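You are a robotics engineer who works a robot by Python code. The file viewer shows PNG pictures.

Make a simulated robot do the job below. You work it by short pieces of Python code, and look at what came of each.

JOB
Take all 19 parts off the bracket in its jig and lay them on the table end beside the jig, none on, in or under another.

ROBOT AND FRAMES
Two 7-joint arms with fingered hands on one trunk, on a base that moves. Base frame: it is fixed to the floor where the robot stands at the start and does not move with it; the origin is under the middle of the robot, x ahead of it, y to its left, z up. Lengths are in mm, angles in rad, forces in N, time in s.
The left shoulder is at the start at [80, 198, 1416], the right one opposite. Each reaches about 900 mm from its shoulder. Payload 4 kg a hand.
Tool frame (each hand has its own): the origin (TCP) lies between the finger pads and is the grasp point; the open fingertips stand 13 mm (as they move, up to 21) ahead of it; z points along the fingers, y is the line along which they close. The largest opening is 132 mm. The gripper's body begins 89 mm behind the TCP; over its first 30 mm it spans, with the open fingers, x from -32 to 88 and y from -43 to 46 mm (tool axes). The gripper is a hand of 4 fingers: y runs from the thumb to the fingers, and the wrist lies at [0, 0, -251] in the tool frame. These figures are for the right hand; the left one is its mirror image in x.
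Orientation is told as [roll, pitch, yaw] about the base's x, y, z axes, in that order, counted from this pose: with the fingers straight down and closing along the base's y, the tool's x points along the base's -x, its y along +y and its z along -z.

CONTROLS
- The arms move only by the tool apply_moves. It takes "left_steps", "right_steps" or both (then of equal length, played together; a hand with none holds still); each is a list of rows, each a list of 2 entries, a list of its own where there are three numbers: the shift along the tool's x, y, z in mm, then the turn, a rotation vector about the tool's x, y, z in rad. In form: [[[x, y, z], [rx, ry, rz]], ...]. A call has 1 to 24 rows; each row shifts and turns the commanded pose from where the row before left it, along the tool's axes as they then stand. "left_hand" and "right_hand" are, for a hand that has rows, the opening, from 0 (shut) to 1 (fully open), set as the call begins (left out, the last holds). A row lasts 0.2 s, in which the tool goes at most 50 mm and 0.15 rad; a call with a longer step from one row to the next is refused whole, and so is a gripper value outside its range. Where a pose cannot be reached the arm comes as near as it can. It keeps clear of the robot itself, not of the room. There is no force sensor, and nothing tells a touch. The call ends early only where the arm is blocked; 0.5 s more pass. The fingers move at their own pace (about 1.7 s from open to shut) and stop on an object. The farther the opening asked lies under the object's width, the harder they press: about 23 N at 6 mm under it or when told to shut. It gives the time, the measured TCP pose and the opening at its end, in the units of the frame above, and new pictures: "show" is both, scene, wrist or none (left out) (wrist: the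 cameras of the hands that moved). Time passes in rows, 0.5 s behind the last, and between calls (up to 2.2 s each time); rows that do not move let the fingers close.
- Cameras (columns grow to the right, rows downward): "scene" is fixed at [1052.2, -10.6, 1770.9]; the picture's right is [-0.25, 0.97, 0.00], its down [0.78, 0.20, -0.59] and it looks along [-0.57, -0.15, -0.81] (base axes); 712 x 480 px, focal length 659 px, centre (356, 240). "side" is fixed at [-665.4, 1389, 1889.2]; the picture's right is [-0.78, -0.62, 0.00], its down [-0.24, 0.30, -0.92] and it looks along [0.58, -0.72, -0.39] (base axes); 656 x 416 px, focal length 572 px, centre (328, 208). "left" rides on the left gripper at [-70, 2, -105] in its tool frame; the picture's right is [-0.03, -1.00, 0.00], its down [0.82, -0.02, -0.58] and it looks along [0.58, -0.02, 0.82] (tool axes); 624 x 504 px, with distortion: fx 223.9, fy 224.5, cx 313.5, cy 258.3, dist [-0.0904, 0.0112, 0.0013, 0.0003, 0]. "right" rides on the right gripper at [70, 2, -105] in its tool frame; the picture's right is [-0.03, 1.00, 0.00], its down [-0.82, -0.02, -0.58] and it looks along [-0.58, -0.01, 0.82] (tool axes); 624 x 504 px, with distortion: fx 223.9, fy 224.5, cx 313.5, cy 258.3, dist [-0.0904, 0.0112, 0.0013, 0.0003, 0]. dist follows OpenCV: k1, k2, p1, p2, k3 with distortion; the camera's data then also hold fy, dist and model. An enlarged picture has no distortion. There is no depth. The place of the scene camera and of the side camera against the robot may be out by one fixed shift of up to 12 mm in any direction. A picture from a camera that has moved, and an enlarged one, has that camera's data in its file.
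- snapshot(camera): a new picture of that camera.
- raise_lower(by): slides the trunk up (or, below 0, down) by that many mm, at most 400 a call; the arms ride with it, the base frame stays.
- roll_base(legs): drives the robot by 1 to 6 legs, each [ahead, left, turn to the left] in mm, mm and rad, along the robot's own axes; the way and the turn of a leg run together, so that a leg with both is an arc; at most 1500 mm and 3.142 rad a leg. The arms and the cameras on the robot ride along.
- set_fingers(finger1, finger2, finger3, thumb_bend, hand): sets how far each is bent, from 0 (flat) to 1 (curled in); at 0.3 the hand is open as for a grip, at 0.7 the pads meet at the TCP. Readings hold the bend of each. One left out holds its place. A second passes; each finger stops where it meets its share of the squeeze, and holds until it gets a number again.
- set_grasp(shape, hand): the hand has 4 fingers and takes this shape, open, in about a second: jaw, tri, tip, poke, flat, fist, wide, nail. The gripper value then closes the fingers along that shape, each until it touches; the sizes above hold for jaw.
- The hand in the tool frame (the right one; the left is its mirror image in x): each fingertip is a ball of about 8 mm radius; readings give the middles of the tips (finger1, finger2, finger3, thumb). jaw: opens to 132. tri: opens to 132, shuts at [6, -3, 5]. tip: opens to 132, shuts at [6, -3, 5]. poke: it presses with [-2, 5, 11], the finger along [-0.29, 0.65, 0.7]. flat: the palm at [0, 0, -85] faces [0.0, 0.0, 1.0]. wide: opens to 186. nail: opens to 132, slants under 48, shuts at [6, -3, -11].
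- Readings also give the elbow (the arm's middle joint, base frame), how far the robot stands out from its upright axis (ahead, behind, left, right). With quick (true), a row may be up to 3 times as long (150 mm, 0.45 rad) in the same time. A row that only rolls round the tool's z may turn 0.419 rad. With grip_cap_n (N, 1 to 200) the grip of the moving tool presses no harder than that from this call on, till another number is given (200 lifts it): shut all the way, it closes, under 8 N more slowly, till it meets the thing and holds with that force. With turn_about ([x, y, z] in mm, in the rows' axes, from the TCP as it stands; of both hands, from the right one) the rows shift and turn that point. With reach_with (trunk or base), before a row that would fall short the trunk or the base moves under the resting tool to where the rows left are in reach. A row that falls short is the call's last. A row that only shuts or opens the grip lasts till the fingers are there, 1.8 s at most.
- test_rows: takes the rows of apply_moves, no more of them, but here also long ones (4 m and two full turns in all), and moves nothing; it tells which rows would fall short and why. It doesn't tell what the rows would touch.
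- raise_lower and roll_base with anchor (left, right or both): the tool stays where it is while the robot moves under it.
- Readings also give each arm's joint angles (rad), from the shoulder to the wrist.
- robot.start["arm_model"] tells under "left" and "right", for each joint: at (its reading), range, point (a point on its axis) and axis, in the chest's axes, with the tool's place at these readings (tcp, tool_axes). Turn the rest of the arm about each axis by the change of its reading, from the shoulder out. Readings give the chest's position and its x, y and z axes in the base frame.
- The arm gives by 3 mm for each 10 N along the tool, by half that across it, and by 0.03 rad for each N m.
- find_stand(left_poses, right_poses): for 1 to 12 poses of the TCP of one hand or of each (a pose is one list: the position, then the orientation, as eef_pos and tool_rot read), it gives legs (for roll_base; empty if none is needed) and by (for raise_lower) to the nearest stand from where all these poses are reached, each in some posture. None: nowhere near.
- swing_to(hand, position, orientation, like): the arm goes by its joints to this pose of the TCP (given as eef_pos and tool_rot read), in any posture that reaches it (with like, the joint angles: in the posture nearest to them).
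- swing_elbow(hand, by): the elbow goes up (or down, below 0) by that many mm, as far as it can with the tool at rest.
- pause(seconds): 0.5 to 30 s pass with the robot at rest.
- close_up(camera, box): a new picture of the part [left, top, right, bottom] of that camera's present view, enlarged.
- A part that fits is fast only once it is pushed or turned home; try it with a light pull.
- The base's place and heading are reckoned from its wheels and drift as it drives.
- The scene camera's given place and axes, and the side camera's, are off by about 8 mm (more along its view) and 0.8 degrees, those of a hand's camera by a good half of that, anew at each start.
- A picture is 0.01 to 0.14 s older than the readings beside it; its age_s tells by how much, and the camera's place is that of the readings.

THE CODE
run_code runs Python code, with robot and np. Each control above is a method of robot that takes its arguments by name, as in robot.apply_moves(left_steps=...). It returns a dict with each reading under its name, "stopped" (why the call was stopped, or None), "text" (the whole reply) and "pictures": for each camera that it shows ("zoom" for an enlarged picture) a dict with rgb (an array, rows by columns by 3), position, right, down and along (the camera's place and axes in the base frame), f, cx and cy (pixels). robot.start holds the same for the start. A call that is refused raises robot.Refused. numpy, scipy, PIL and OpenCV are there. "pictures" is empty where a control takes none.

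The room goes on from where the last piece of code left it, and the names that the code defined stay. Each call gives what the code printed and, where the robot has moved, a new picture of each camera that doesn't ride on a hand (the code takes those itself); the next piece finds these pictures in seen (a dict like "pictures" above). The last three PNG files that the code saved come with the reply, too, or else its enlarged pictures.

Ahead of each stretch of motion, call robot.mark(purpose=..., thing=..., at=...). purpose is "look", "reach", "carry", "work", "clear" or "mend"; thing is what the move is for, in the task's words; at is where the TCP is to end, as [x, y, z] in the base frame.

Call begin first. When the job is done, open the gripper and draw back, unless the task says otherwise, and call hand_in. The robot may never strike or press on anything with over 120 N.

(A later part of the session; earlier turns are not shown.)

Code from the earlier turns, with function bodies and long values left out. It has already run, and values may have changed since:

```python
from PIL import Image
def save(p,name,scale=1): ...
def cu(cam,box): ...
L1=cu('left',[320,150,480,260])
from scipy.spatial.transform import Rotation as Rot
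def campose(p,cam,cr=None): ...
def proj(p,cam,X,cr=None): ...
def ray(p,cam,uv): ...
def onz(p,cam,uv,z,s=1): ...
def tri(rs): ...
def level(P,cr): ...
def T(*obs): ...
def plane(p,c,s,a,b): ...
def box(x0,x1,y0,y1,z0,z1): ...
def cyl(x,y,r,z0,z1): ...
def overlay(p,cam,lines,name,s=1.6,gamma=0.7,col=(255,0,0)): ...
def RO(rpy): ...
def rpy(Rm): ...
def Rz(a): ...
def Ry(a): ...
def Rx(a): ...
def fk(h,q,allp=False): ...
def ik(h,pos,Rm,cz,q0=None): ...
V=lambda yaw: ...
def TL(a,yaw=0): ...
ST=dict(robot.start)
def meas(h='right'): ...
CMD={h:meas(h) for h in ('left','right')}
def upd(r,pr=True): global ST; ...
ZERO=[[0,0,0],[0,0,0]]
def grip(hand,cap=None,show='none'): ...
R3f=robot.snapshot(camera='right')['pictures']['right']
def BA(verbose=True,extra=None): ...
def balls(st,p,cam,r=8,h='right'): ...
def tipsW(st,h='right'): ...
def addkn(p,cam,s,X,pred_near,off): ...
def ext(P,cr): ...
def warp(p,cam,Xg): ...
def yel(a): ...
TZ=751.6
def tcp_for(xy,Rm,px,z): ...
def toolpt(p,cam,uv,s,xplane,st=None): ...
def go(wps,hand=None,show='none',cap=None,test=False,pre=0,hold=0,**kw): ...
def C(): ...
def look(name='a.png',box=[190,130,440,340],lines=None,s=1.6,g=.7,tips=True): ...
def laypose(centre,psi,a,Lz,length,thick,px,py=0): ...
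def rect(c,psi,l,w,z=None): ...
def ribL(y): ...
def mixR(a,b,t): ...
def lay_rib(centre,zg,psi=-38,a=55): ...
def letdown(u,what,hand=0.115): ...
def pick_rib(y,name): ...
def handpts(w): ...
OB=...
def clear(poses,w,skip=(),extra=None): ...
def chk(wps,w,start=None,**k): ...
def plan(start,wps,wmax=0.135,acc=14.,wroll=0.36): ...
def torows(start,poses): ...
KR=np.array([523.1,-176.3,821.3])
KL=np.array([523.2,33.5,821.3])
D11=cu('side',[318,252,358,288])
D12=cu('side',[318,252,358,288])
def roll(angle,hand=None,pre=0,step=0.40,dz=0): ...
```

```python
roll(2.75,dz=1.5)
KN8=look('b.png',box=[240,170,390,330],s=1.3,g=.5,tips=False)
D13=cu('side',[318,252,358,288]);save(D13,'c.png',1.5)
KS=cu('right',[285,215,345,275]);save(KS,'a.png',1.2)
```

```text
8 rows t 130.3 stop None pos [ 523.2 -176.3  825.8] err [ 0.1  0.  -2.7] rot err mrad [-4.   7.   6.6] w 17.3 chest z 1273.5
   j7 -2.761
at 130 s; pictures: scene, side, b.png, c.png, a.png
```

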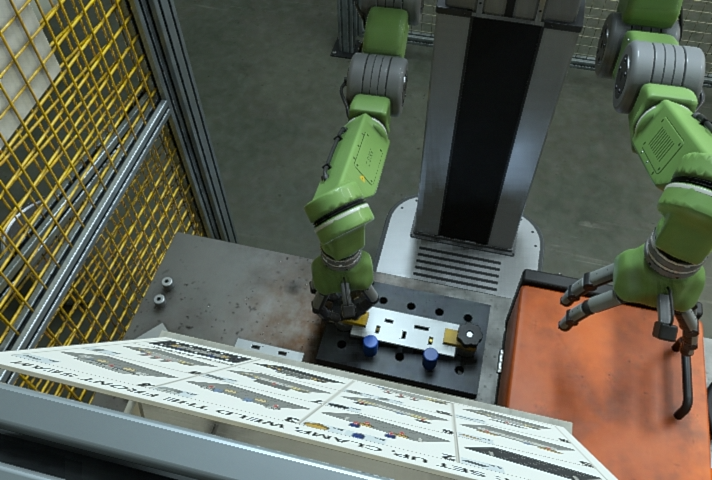

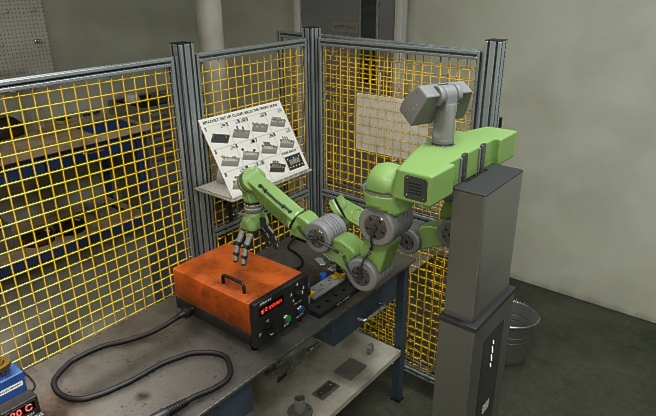

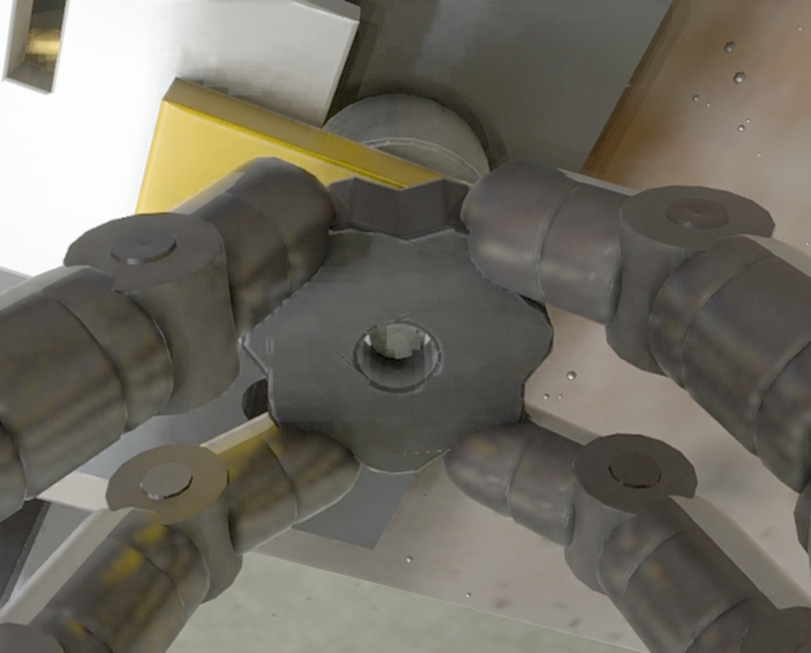

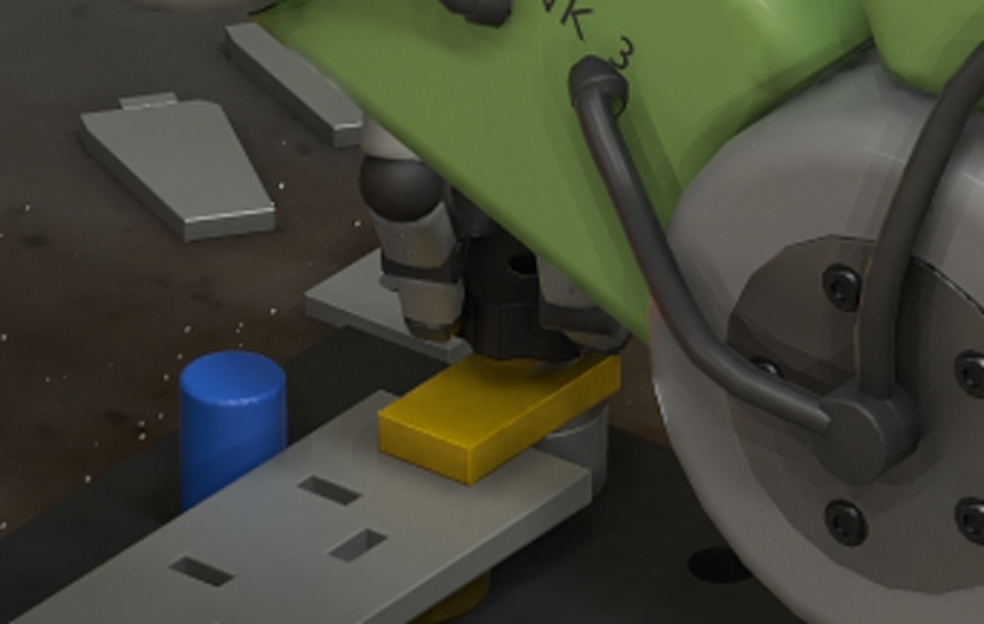

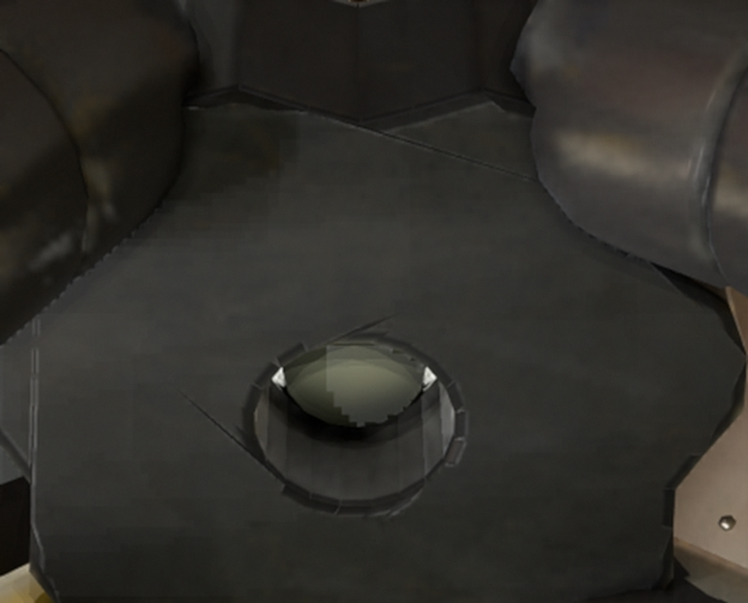

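```python
turned=5.45+5.6
def studgap(p):
    return p
def stroke(K):
    global turned
    zgrip=K[2]+0.3+1.5*turned/(2*np.pi)
    roll(-5.7,hand=0.31,pre=1,dz=zgrip-C()[2])
    roll(5.7,hand=0.0,pre=3,dz=4.2)
    turned+=5.7
    e=meas()[0][2]-C()[2];print('turns',round(turned/2/np.pi,2),'z err',round(e,1));return e
ims=[]
for i in range(2):
    e=stroke(KR);ims.append(np.asarray(cu('right',[270,200,360,290])['rgb']))
    if e>-1.2:break
Image.fromarray((255*(np.hstack(ims)/255.)**.55).astype(np.uint8)).save('a.png')
save(cu('side',[318,252,358,288]),'c.png',1.3)
```

```text
17 rows t 135.0 stop None pos [ 523.8 -177.2  825.2] err [ 0.7 -0.9  1. ] rot err mrad [-3.6  3.6  0.4] w 43.2 chest z 1273.9
   j7 2.597
19 rows t 140.1 stop None pos [ 523.9 -176.3  826.1] err [ 0.8  0.  -2.3] rot err mrad [-1.6 -3.9  3.6] w 19.9 chest z 1273.9
   j7 -2.749
turns 2.67 z err -2.3
17 rows t 144.7 stop None pos [ 524.1 -176.2  826.5] err [1.  0.1 0.9] rot err mrad [-1.4 -0.3 -2.6] w 40.7 chest z 1273.6
   j7 2.594
19 rows t 149.6 stop None pos [ 523.8 -176.2  830.7] err [0.7 0.1 0.9] rot err mrad [1.  8.  4.6] w 17.5 chest z 1274.0
   j7 -2.756
turns 3.57 z err 0.9
at 150 s; pictures: scene, side, a.png, c.png
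```

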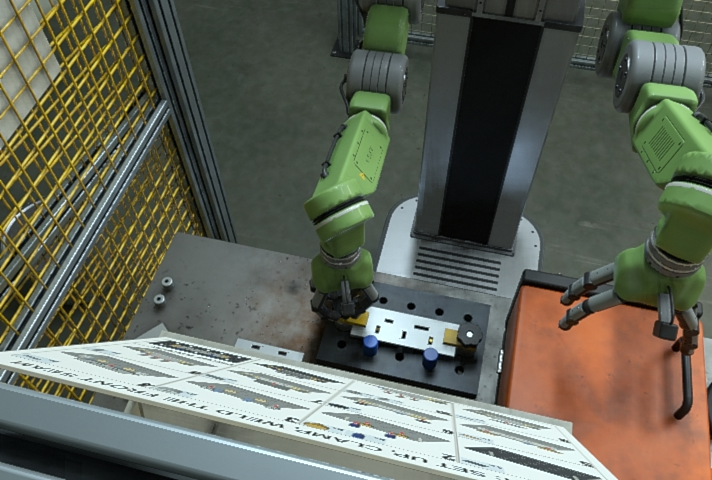

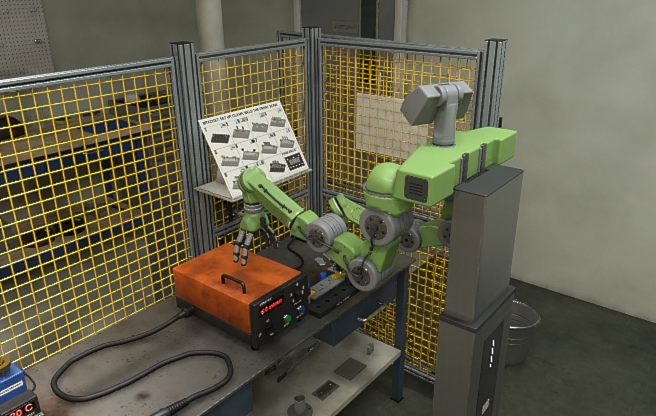

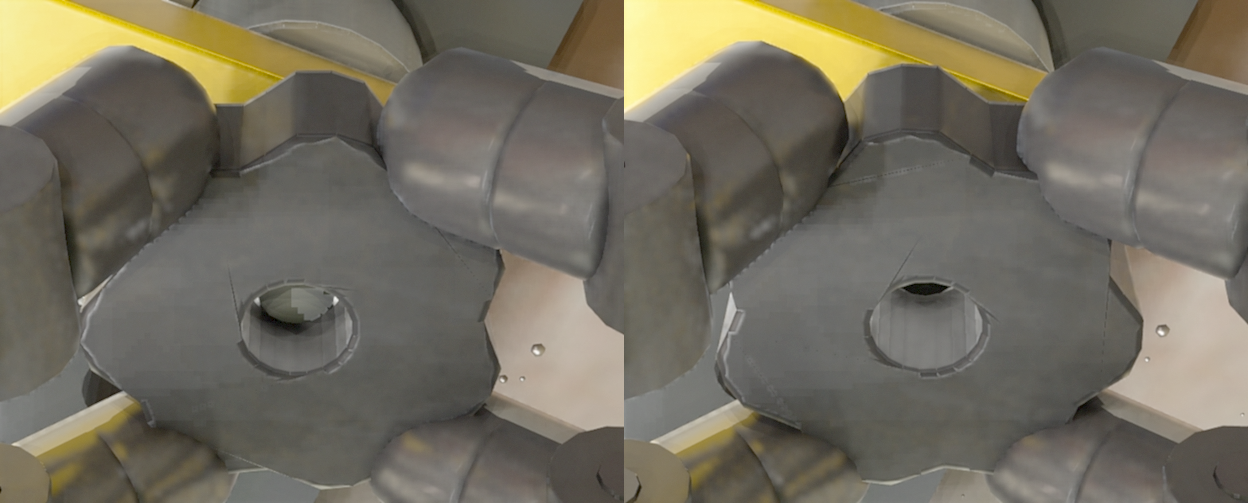

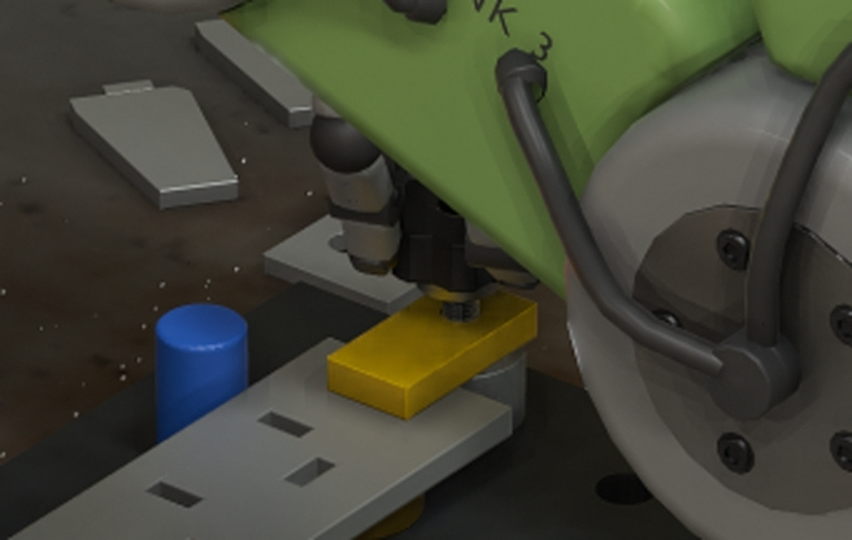

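```python
W1=cu('scene',[478,262,560,420]);save(W1,'a.png',2)
def bright(p,name,s,g=.6):overlay(p,'right',[],name,s,g)
im=Image.fromarray((255*(np.asarray(R3f['rgb'])/255.)**.6).astype(np.uint8)).crop((200,270,420,490)).resize((1100,1100),Image.LANCZOS);im.save('b.png')
overlay(L1,'left',[np.array([[x,y,z] for x in(480,640)]) for y,z in[(90,829),(90,760),(90,925),(95,925)]],'c.png',1.6)
```

```text
at 150 s; pictures: a.png, b.png, c.png
```

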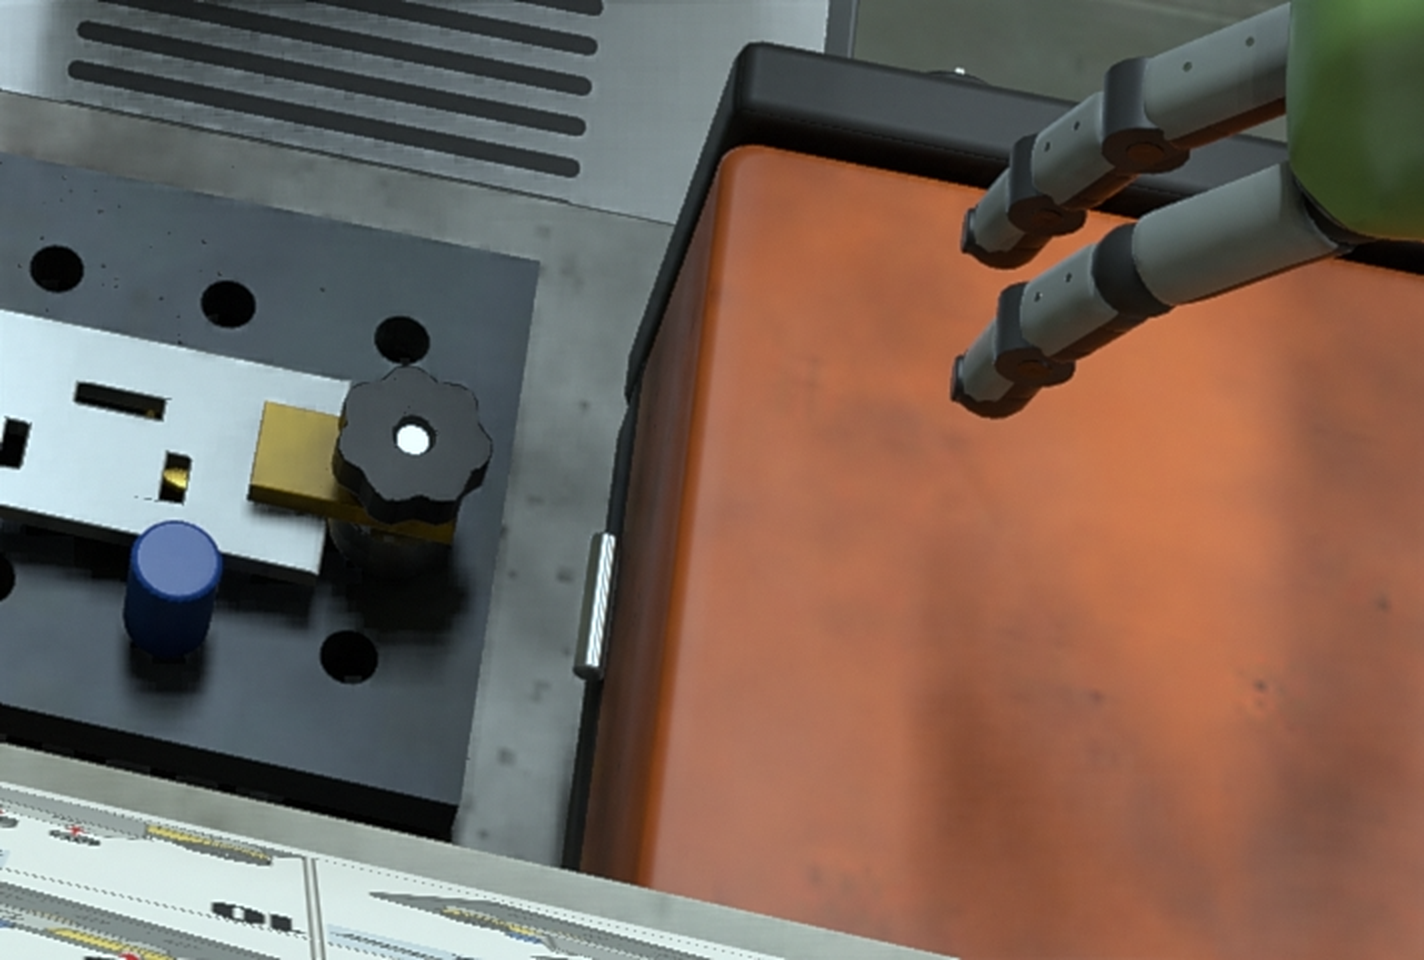

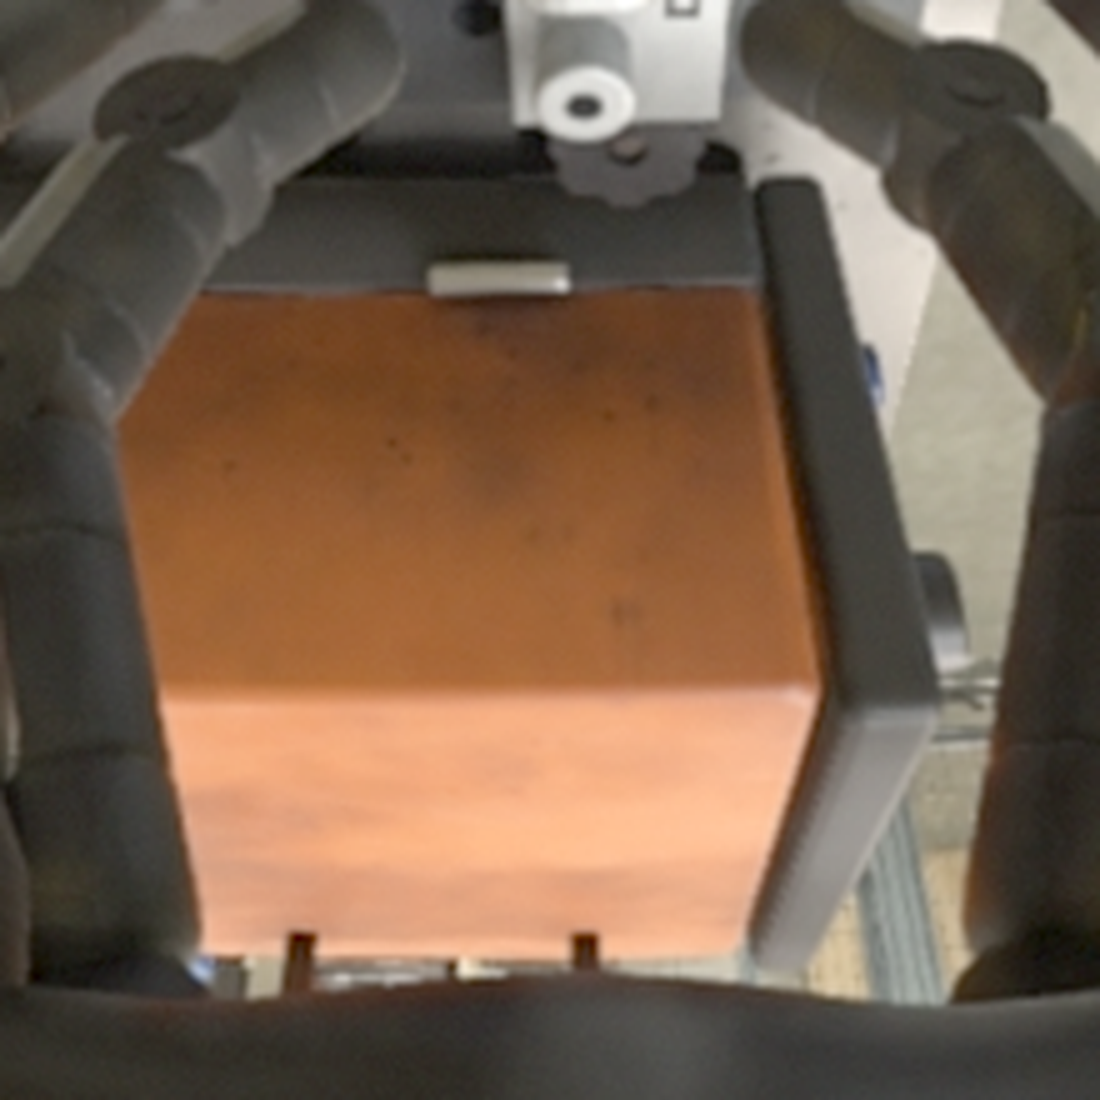

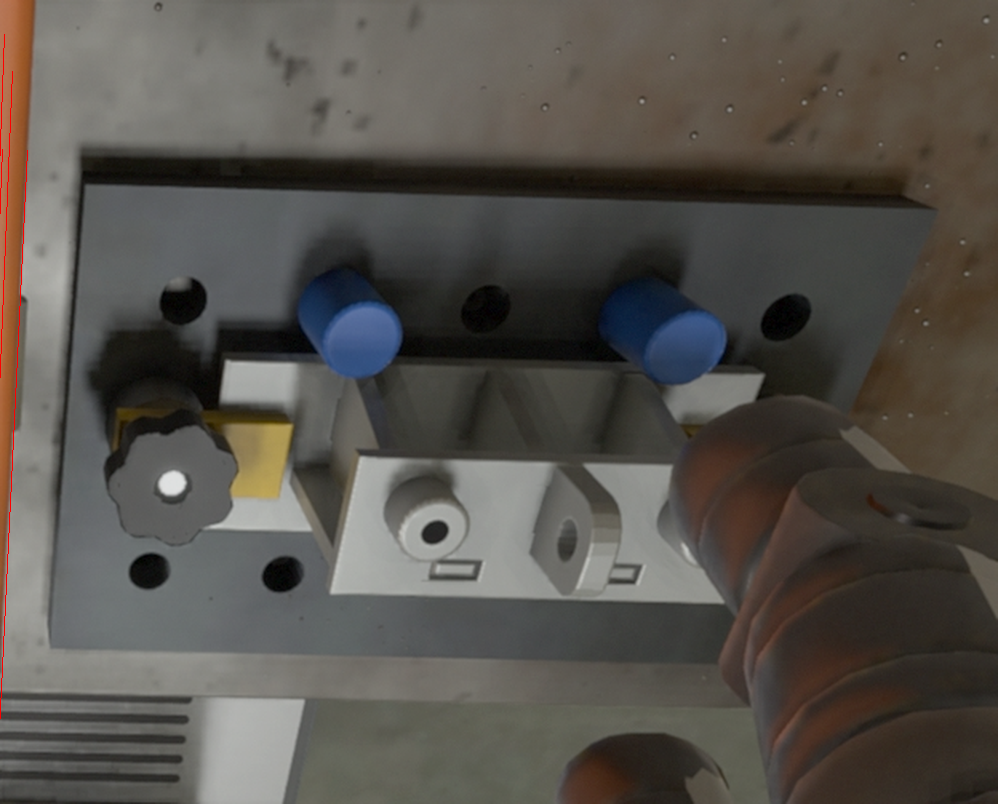

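```python
def r3(uv): return (np.array(uv)/5+[200,270])
def lineyz(pa,pb,x=540):
    (C1,n1),(C2,n2)=pa,pb
    return np.linalg.solve(np.array([n1[1:],n2[1:]]),np.array([n1@C1-n1[0]*x,n2@C2-n2[0]*x]))
print('orange bottom',lineyz(plane(W1,'scene',2,(636,420),(582,870)),plane(R3f,'right',1,r3((250,294)),r3((740,291)))))
print('orange top edge mid',lineyz(plane(W1,'scene',2,(716,250),(645,870)),plane(R3f,'right',1,r3((200,692)),r3((790,690)))))
print('hinge',T((W1,'scene',2,(602,536)),(R3f,'right',1,r3((568,278)))),T((W1,'scene',2,(587,672)),(R3f,'right',1,r3((430,280)))))
print('bezel corner',T((W1,'scene',2,(742,50)),(R3f,'right',1,r3((930,712)))),T((W1,'scene',2,(733,105)),(R3f,'right',1,r3((848,712)))))
print('left cam silhouette',onz(L1,'left',(35,5),928,1.6),onz(L1,'left',(2,660),928,1.6))
print('cover corner',T((W1,'scene',2,(730,155)),(R3f,'right',1,r3((812,694)))))
```

```text
orange bottom [ 90.4 824.9]
orange top edge mid [ 92.2 933.3]
hinge (array([540.6,  85.7, 822.7]), [0.3, 0.3]) (array([580.7,  86. , 823. ]), [0.4, 0.4])
bezel corner (array([461.6,  92.1, 939.4]), [0.1, 0.1]) (array([479.1,  91.4, 939.2]), [0.6, 0.6])
left cam silhouette [665.3  90.1 928. ] [523.4  90.1 928. ]
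cover corner (array([487.7,  93. , 933.5]), [1.3, 1.3])
at 150 s; pictures: none, as the robot has not moved
```

```python
def handpts(w):
    t=w/2+8;S_=[]
    dj=np.array([np.interp(t,[8,15,28,74],[25,32,43,72]),np.interp(t,[8,28,74],[-16,-12.5,-17])]);mj=np.array([np.interp(t,[8,15,28,74],[41,45,52,62]),-45.])
    ch=[np.array([t,4.5]),dj,mj,np.array([32,-87.])]
    for sx in(-18,18):
        for sy in(-1,1):
            for i,rr in enumerate((8,9,10)):
                for a in np.linspace(0,1,6):
                    q=ch[i]*(1-a)+ch[i+1]*a;S_.append([sx,sy*q[0],q[1],rr+0.5*a])
            for j,rr in((dj,8.5),(mj,10.3)):
                for a in np.linspace(-1.4,1.4,9):
                    for dx in(-9.8,9.8):S_.append([sx+dx,sy*(j[0]+rr*np.cos(a)),j[1]+rr*np.sin(a),0])
    for z in(-98,-106):
        for x in np.linspace(-20,20,4):
            for y in np.linspace(-34,34,5):S_.append([x,y,z,12])
    for z in(-125,-145,-165,-185):S_.append([0,0,z,39])
    for z in(-215,-251):S_.append([0,0,z,55])
    for z in np.linspace(-105,-137,5):
        for y in(-8,8):S_.append([-55.5,y,z,0])
    for a in np.linspace(0,1,5):
        for y in(-13,13):
            S_.append([76+a*14,y+2,-103-a*21,0]);S_.append([76-a*20,y+2,-103-a*12,0])
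    return np.array(S_)
OB['welder']=(481,870,90.2,352,752,935.3);OB['bezel']=(459,481,89.5,352,752,941);OB['hinge']=(540,581,81.7,90,818.5,827)
OB['strapL']=(509,537,-6.5,48,791,801.4)
def kpose(psi,ax,ay,zc):
    Rm=V(psi)@Rot.from_rotvec([np.radians(ax),np.radians(ay),0]).as_matrix()
    return np.array([KL[0],KL[1],zc])-Rm@np.array([0,0,4.2]),Rm
def wallclear(pose,H):
    X=pose[0]+H[:,:3]@pose[1].T
    return min((np.linalg.norm(np.maximum(np.maximum(np.array(OB[k][0::2])-X,X-np.array(OB[k][1::2])),0),axis=1)-H[:,3]).min() for k in('welder','bezel','hinge'))
Hg=handpts(17);Ho=handpts(35);psis=np.arange(-110,246,3)
def longest(ok):
    best=(0,0,0);s=None
    for i,o in enumerate(list(ok)+[False]):
        if o and s is None:s=i
        if not o and s is not None:
            if psis[i-1]-psis[s]>best[0]:best=(int(psis[i-1]-psis[s]),int(psis[s]),int(psis[i-1]))
            s=None
    return best
res_=[]
for ax in range(-18,19,3):
    for ay in range(-18,19,3):
        if np.hypot(ax,ay)>19:continue
        cg=np.array([wallclear(kpose(p_,ax,ay,816.5),Hg) for p_ in psis]);co=np.array([wallclear(kpose(p_,ax,ay,816.5),Ho) for p_ in psis])
        res_.append((longest((cg>4)&(co>3)),longest(cg>4),ax,ay))
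for r_ in sorted(res_,reverse=True)[:14]:print(r_)
for tau in(6,8,10,12,14):
    def wob(psi,zc=817):
        Rm=Rx(np.radians(tau))@V(psi);return np.array([KL[0],KL[1],zc])-Rm@np.array([0,0,4.2]),Rm
    print(tau,[round(wallclear(wob(p_),Hg)) for p_ in psis[::5]],'open min',round(min(wallclear(wob(p_),Ho) for p_ in psis[25:])))
```

```text
((144, -50, 94), (144, -50, 94), -18, -3)
((138, 88, 226), (138, 88, 226), 18, -3)
((135, 97, 232), (135, 97, 232), 18, 0)
((135, -53, 82), (135, -53, 82), -18, 0)
((132, 106, 238), (132, 106, 238), 18, 3)
((126, 64, 190), (141, 61, 202), 15, -9)
((126, 58, 184), (132, 58, 190), 12, -12)
((126, -23, 103), (153, -50, 103), -18, -6)
((126, -53, 73), (126, -53, 73), -18, 3)
((123, 79, 202), (144, 79, 223), 18, -6)
((123, 61, 184), (132, 61, 193), 12, -9)
((123, -11, 112), (138, -20, 118), -15, -9)
((120, -5, 115), (132, -11, 121), -12, -12)
((120, -14, 106), (132, -26, 106), -15, -6)
6 [0, 0, 0, 0, 0, 0, 0, 4, 2, 0, 1, 7, 14, 12, 12, 10, 5, 0, 0, 4, 2, 0, 1, 0] open min -2
8 [0, 0, 0, 0, 3, 2, 2, 6, 4, 2, 3, 9, 18, 16, 16, 11, 7, 2, 2, 6, 4, 2, 3, 3] open min 0
10 [1, 1, 1, 1, 6, 4, 4, 8, 6, 4, 5, 11, 20, 21, 18, 13, 9, 4, 4, 8, 6, 4, 5, 8] open min 0
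12 [6, 5, 4, 6, 10, 6, 6, 10, 8, 6, 7, 13, 21, 24, 19, 14, 10, 6, 6, 10, 8, 6, 7, 12] open min 1
14 [10, 9, 9, 10, 12, 8, 8, 12, 10, 8, 9, 15, 21, 24, 20, 15, 12, 8, 8, 12, 10, 8, 9, 15] open min 3
at 150 s; pictures: none, as the robot has not moved
```

```python
del OB['knobR'];OB['studR']=(519,527,-180.3,-172.3,771,821.3);OB['strapR']=(509,537,-191,-136.5,791,801.4)
yaw0=np.degrees(rpy(CMD['right'][1])[2])%360;print(yaw0)
c=C()
robot.mark(purpose='work',thing='lift the right knob off its stud',at=(c+[0,0,24]).tolist())
go([(c+[0,0,24],None,7)])
ks=look('a.png',box=[240,170,390,330],s=1.1,g=.5,tips=False)
D14=cu('side',[318,248,358,284]);pz=meas()[0]
overlay(D14,'side',cyl(pz[0],pz[1],10,pz[2]-21,pz[2]-21)+cyl(pz[0],pz[1],20,pz[2]-14,pz[2]+1.5),'b.png',1.6,gamma=.55)
```

```text
202.57523865865352
4 rows t 151.1 stop None pos [ 524.4 -176.8  854.4] err [ 1.3 -0.5  0.6] rot err mrad [-0.6  4.1 -1.4] w 17.5 chest z 1270.4
at 151 s; pictures: scene, side, a.png, b.png
```

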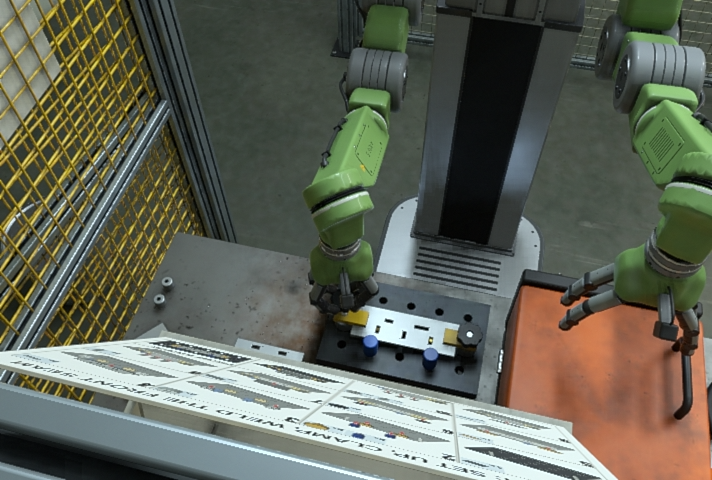

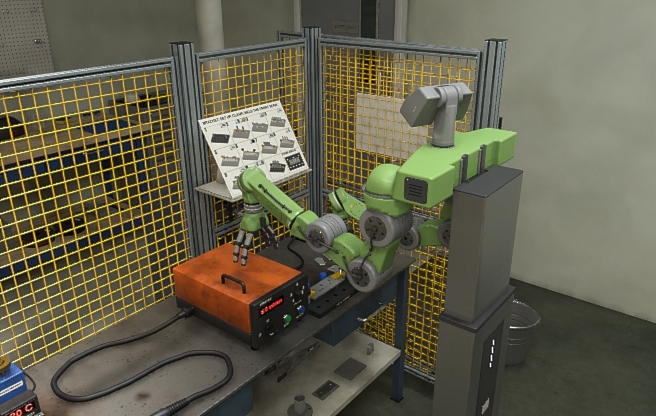

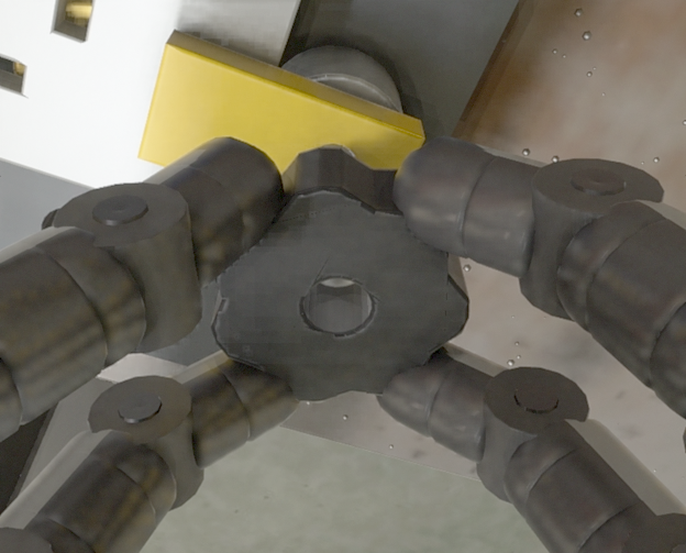

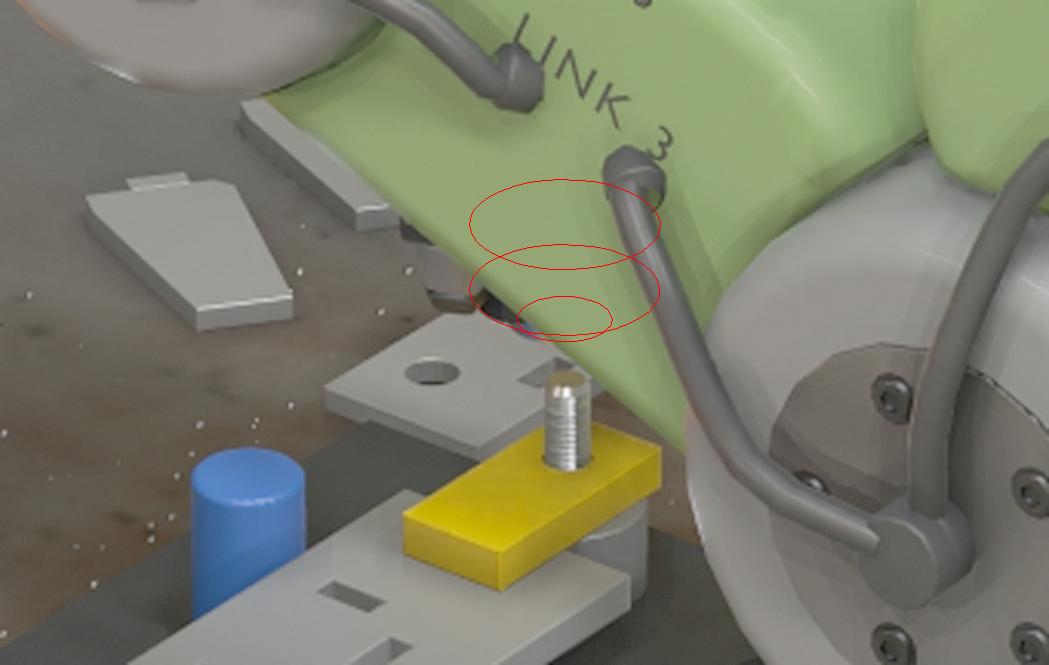

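```python
tp=np.array([437,-445,772.2])
robot.mark(purpose='carry',thing='right knob to the table end',at=tp.tolist())
wps=[([490,-270,856],V(160),30,50),(tp+[0,0,30],V(95),30,22),(tp+[0,0,7],None,18),(tp,None,6)]
chk(wps,17)
go(wps)
S=cu('scene',[165,225,245,290]);overlay(S,'scene',cyl(437,-445,20,TZ+6.5,TZ+22),'b.png',1.2)
robot.mark(purpose='clear',thing='right knob, standing on the table',at=(C()+[0,0,35]).tolist())
go([(C()+[0,0,35],None,20)],hand=0.30,pre=1)
p=look('a.png',lines=cyl(437,-445,20,TZ+6.5,TZ+22),s=1.2,box=[150,60,480,400])
```

```text
clearance {'table': 8.1, 'studR': 20.7}
17 rows t 155.7 stop None pos [ 435.9 -446.6  773.5] err [-1.1 -1.6  1.3] rot err mrad [-3.2  1.7  0.9] w 17.5 chest z 1271.0
4 rows t 157.8 stop None pos [ 436.6 -444.2  807.5] err [-0.4  0.8  0.3] rot err mrad [-4.2  1.6  0.9] w 41.7 chest z 1271.0
at 158 s; pictures: scene, side, b.png, a.png
```

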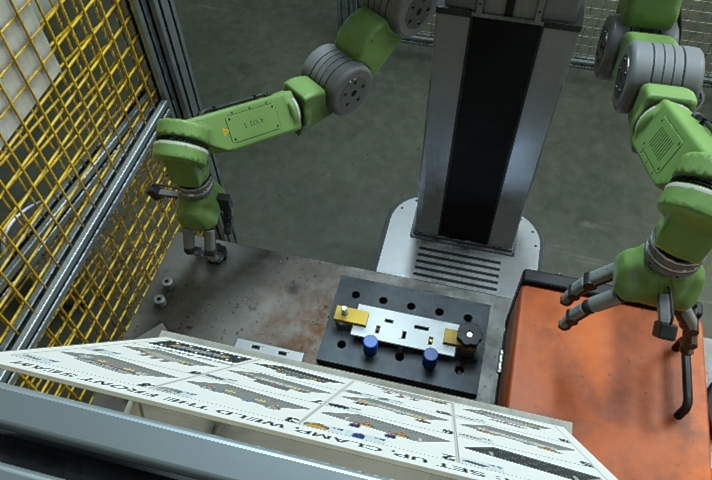

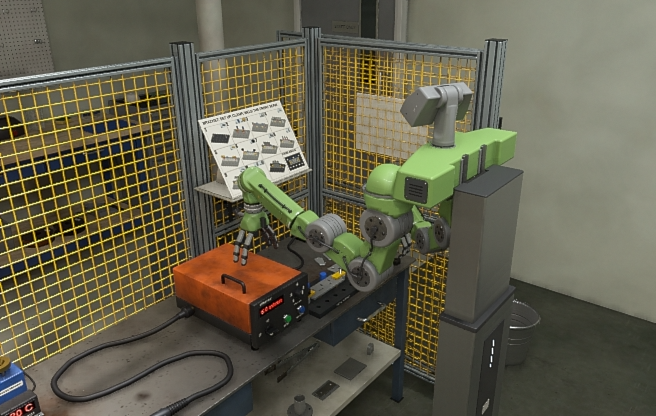

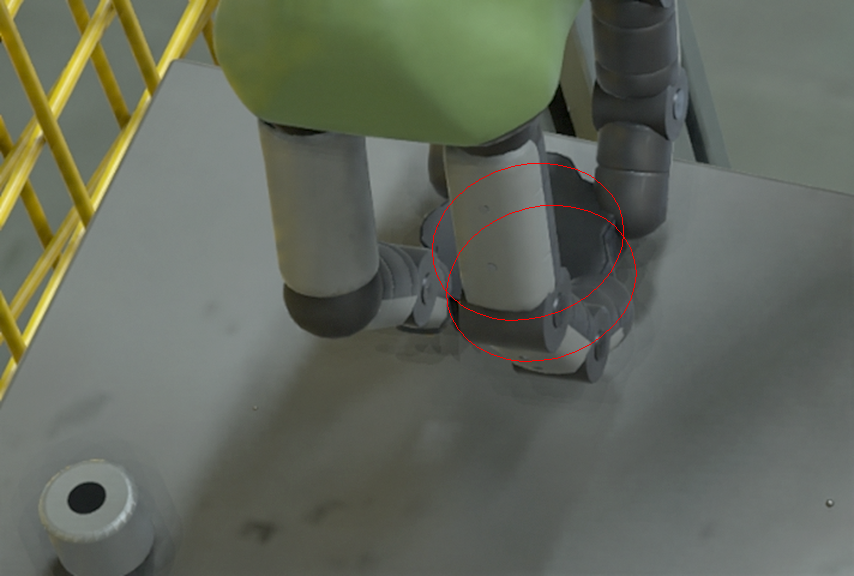

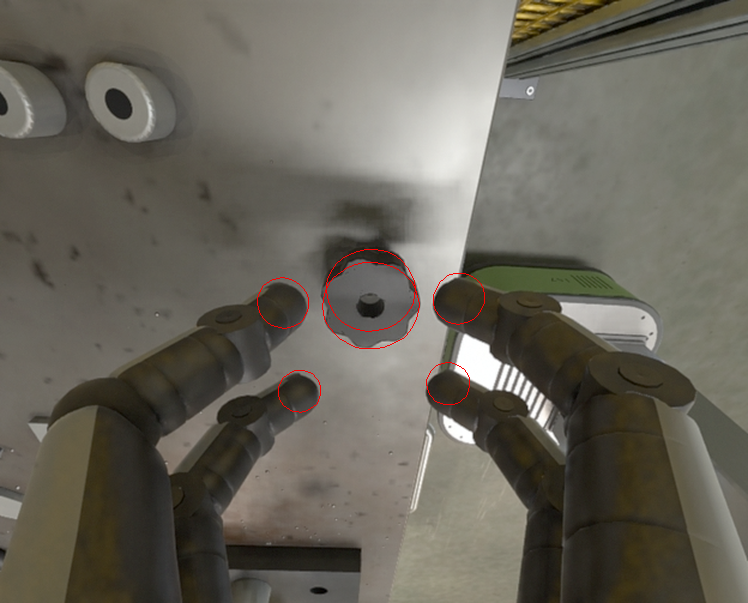

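```python
OB['knob1']=(417,457,-465,-425,752,774)
TAU=10.5
def wob(psi,zc=816.2,off=(0,0,0)):
    Rm=Rx(np.radians(TAU))@V(psi);return np.array([KL[0],KL[1],zc])+off-Rm@np.array([0,0,4.2]),Rm
Ho=handpts(40)
pp=np.arange(-70,246,15)
print(pp)
print('grip',[round(wallclear(wob(p_),Hg),1) for p_ in pp])
print('open',[round(wallclear(wob(p_),Ho),1) for p_ in pp])
print('open, lifted',[round(wallclear(wob(p_,off=(0,-9,24)),Ho),1) for p_ in pp])
np.set_printoptions(precision=2)
for p_ in(-60,236):print(p_,ik('right',*wob(p_),1272,q0=[-.4,.2,.85,.8,2.2,2.4,1.1-np.radians(p_)]))
np.set_printoptions(precision=1)
g,Rg=wob(-58)
wps=[([475,-250,850],V(35),40,60),(g+[0,-9,34],Rg,40,14),(g+[0,0,14],None,12,5),(g,None,10)]
chk(wps,40,skip=('knobL',));go(wps,test=True,wmax=.148,wroll=.148)
```

```text
[-70 -55 -40 -25 -10   5  20  35  50  65  80  95 110 125 140 155 170 185 200 215 230 245]
grip [np.float64(1.0), np.float64(6.6), np.float64(5.7), np.float64(4.0), np.float64(6.6), np.float64(8.3), np.float64(4.4), np.float64(4.7), np.float64(9.0), np.float64(16.9), np.float64(21.5), np.float64(20.5), np.float64(14.1), np.float64(11.0), np.float64(5.7), np.float64(4.0), np.float64(6.6), np.float64(8.3), np.float64(4.4), np.float64(4.7), np.float64(9.0), np.float64(3.9)]
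open [np.float64(1.0), np.float64(6.6), np.float64(1.0), np.float64(0.0), np.float64(0.6), np.float64(2.2), np.float64(0.0), np.float64(0.0), np.float64(5.1), np.float64(13.3), np.float64(21.5), np.float64(18.9), np.float64(10.3), np.float64(6.6), np.float64(1.0), np.float64(0.0), np.float64(0.6), np.float64(2.2), np.float64(0.0), np.float64(0.0), np.float64(5.1), np.float64(3.9)]
open, lifted [np.float64(25.4), np.float64(16.8), np.float64(10.0), np.float64(7.5), np.float64(9.6), np.float64(11.2), np.float64(7.7), np.float64(8.7), np.float64(14.1), np.float64(22.3), np.float64(31.7), np.float64(32.7), np.float64(25.4), np.float64(16.8), np.float64(10.0), np.float64(7.5), np.float64(9.6), np.float64(11.2), np.float64(7.7), np.float64(8.7), np.float64(14.1), np.float64(22.3)]
-60 (array([-0.4 ,  0.14,  0.74,  0.95,  2.55,  2.18,  2.29]), np.float64(0.00031242566483930017))
236 (array([-0.4 ,  0.14,  0.74,  0.95,  2.55,  2.18, -2.88]), np.float64(0.0003124627178162122))
clearance {'welder': 5.0, 'hinge': 6.9, 'base': 11.0, 'bezel': 12.1, 'strapL': 1.0, 'studR': 16.9, 'knob1': 24.5}
22 rows every row is in reach
right fingertips at the last pose, as now bent (base frame): [[537.0, 63.0, 820.0], [556.0, 33.0, 815.0], [509.0, 4.0, 810.0], [490.0, 34.0, 815.0]]
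at 158 s; pictures: scene, side
```

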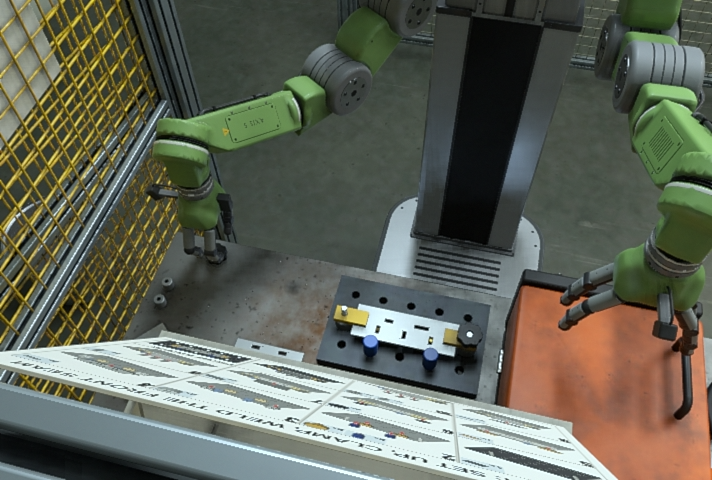

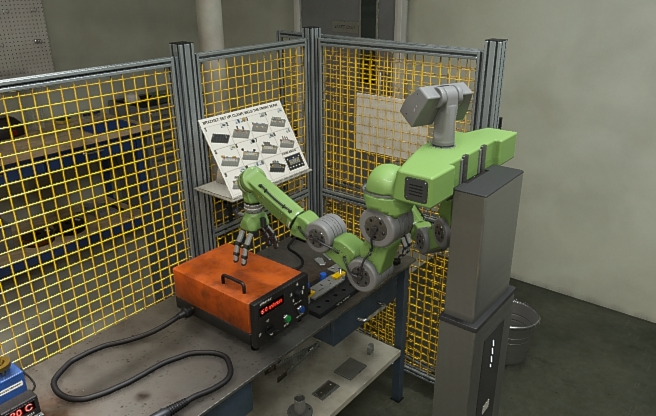

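```python
ZC=817.0
g,Rg=wob(-55,ZC)
wps=[([475,-250,850],V(35),40,60),(g+[0,-9,34],Rg,40,14),(g+[0,0,14],None,12,5),(g,None,10)]
chk(wps,37,skip=('knobL',))
robot.mark(purpose='reach',thing='left clamp knob',at=g.tolist())
go(wps,hand=0.28,wmax=.148,wroll=.148)
print(ST['right_joint angles'],[l for l in ST['text'].split('\n') if 'right joints allow' in l])
p=look('a.png',box=[200,140,430,350],lines=cyl(KL[0],KL[1],20,808,823.5),s=1.4,g=.5)
W2=cu('scene',[420,250,550,380]);save(W2,'b.png',1.6)
```

```text
clearance {'welder': 6.6, 'hinge': 7.7, 'base': 11.8, 'bezel': 9.2, 'strapL': 1.8, 'studR': 17.1, 'knob1': 24.2}
22 rows t 163.2 stop None pos [522.7  31.2 820.9] err [-0.5 -1.5 -0.2] rot err mrad [-5.4  0.9 -0.4] w 36.1 chest z 1276.4
[-0.398, 0.471, -0.031, 1.508, 2.41, 2.389, 2.084] ["right joints allow a turn about the tool's z of: [0.873, -5.236]"]
at 163 s; pictures: scene, side, a.png, b.png
```

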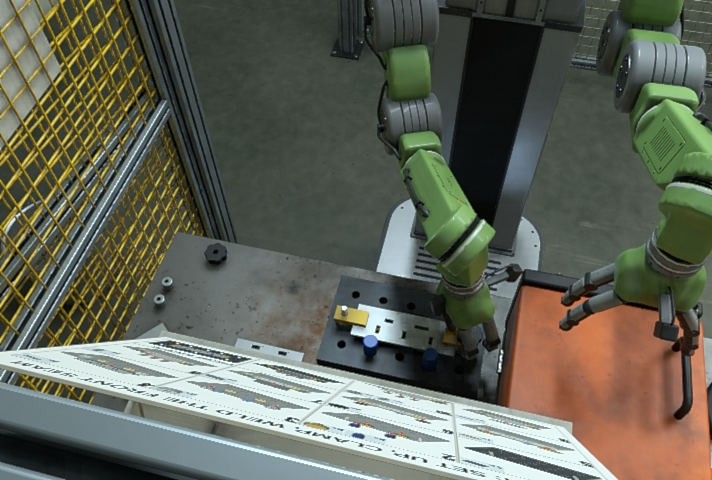

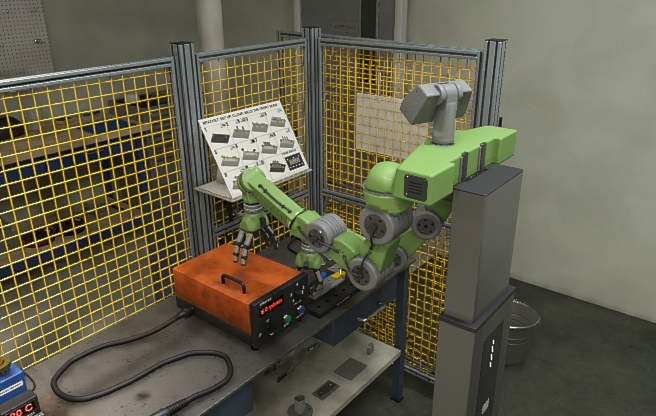

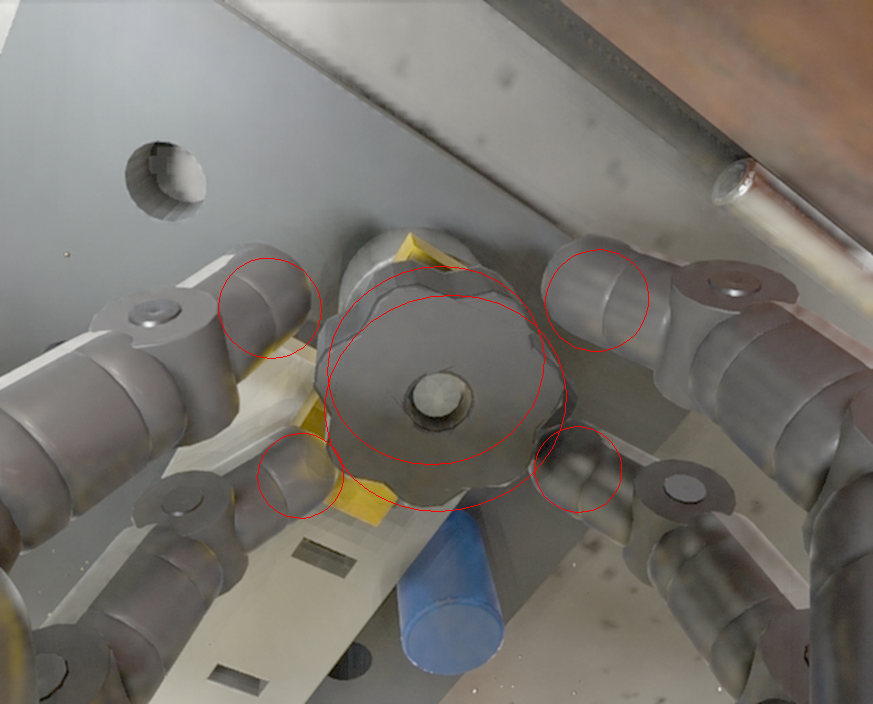

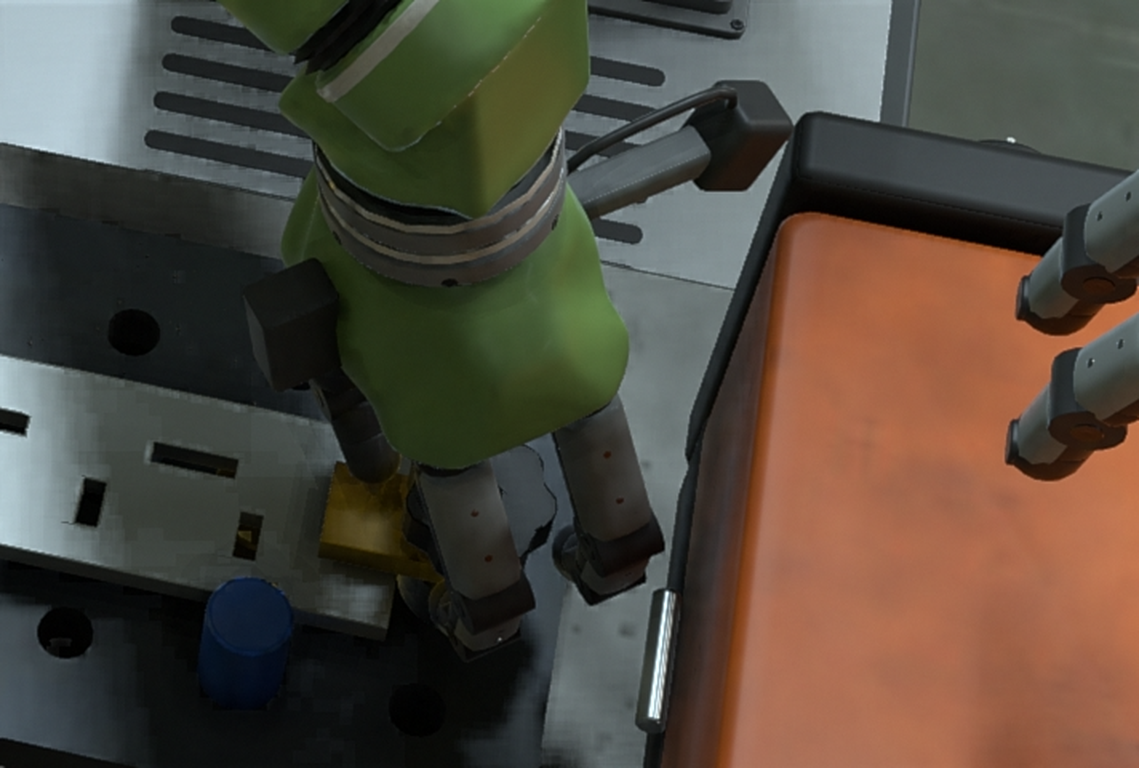

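```python
grip(0.0,cap=14)
L_1=look('a.png',box=[240,170,390,330],s=1.1,g=.5,tips=False)
robot.mark(purpose='work',thing='unscrew the left clamp knob',at=C().tolist())
roll(2.53,step=.3)
print(ST['right_fingertips'])
L_2=look('b.png',box=[240,170,390,330],s=1.1,g=.5,tips=False)
W3=cu('scene',[420,250,550,380]);save(W3,'c.png',1.3)
```

```text
t 164.7 stop None pos [524.2  31.8 821. ] err [ 1.  -0.9 -0.1] rot err mrad [-5.4  0.9 -0.4] w 18.7 chest z 1276.3
tips [[18.2, 16.9, 5.3], [-17.7, 16.1, 4.9], [-18.4, -15.8, 5.4], [19.1, -15.7, 4.7]] bend [0.65, 0.66, 0.65, 0.64]
10 rows t 167.2 stop None pos [523.9  32.8 821.5] err [0.7 0.1 0.4] rot err mrad [-18.3   7.7   5.3] w 18.6 chest z 1277.4
   j7 -0.44
[[18.4, 14.6, 4.1], [-18.2, 14.6, 4.9], [-18.4, -15.8, 6.2], [19.1, -15.5, 4.0]]
at 167 s; pictures: scene, side, a.png, b.png, c.png
```

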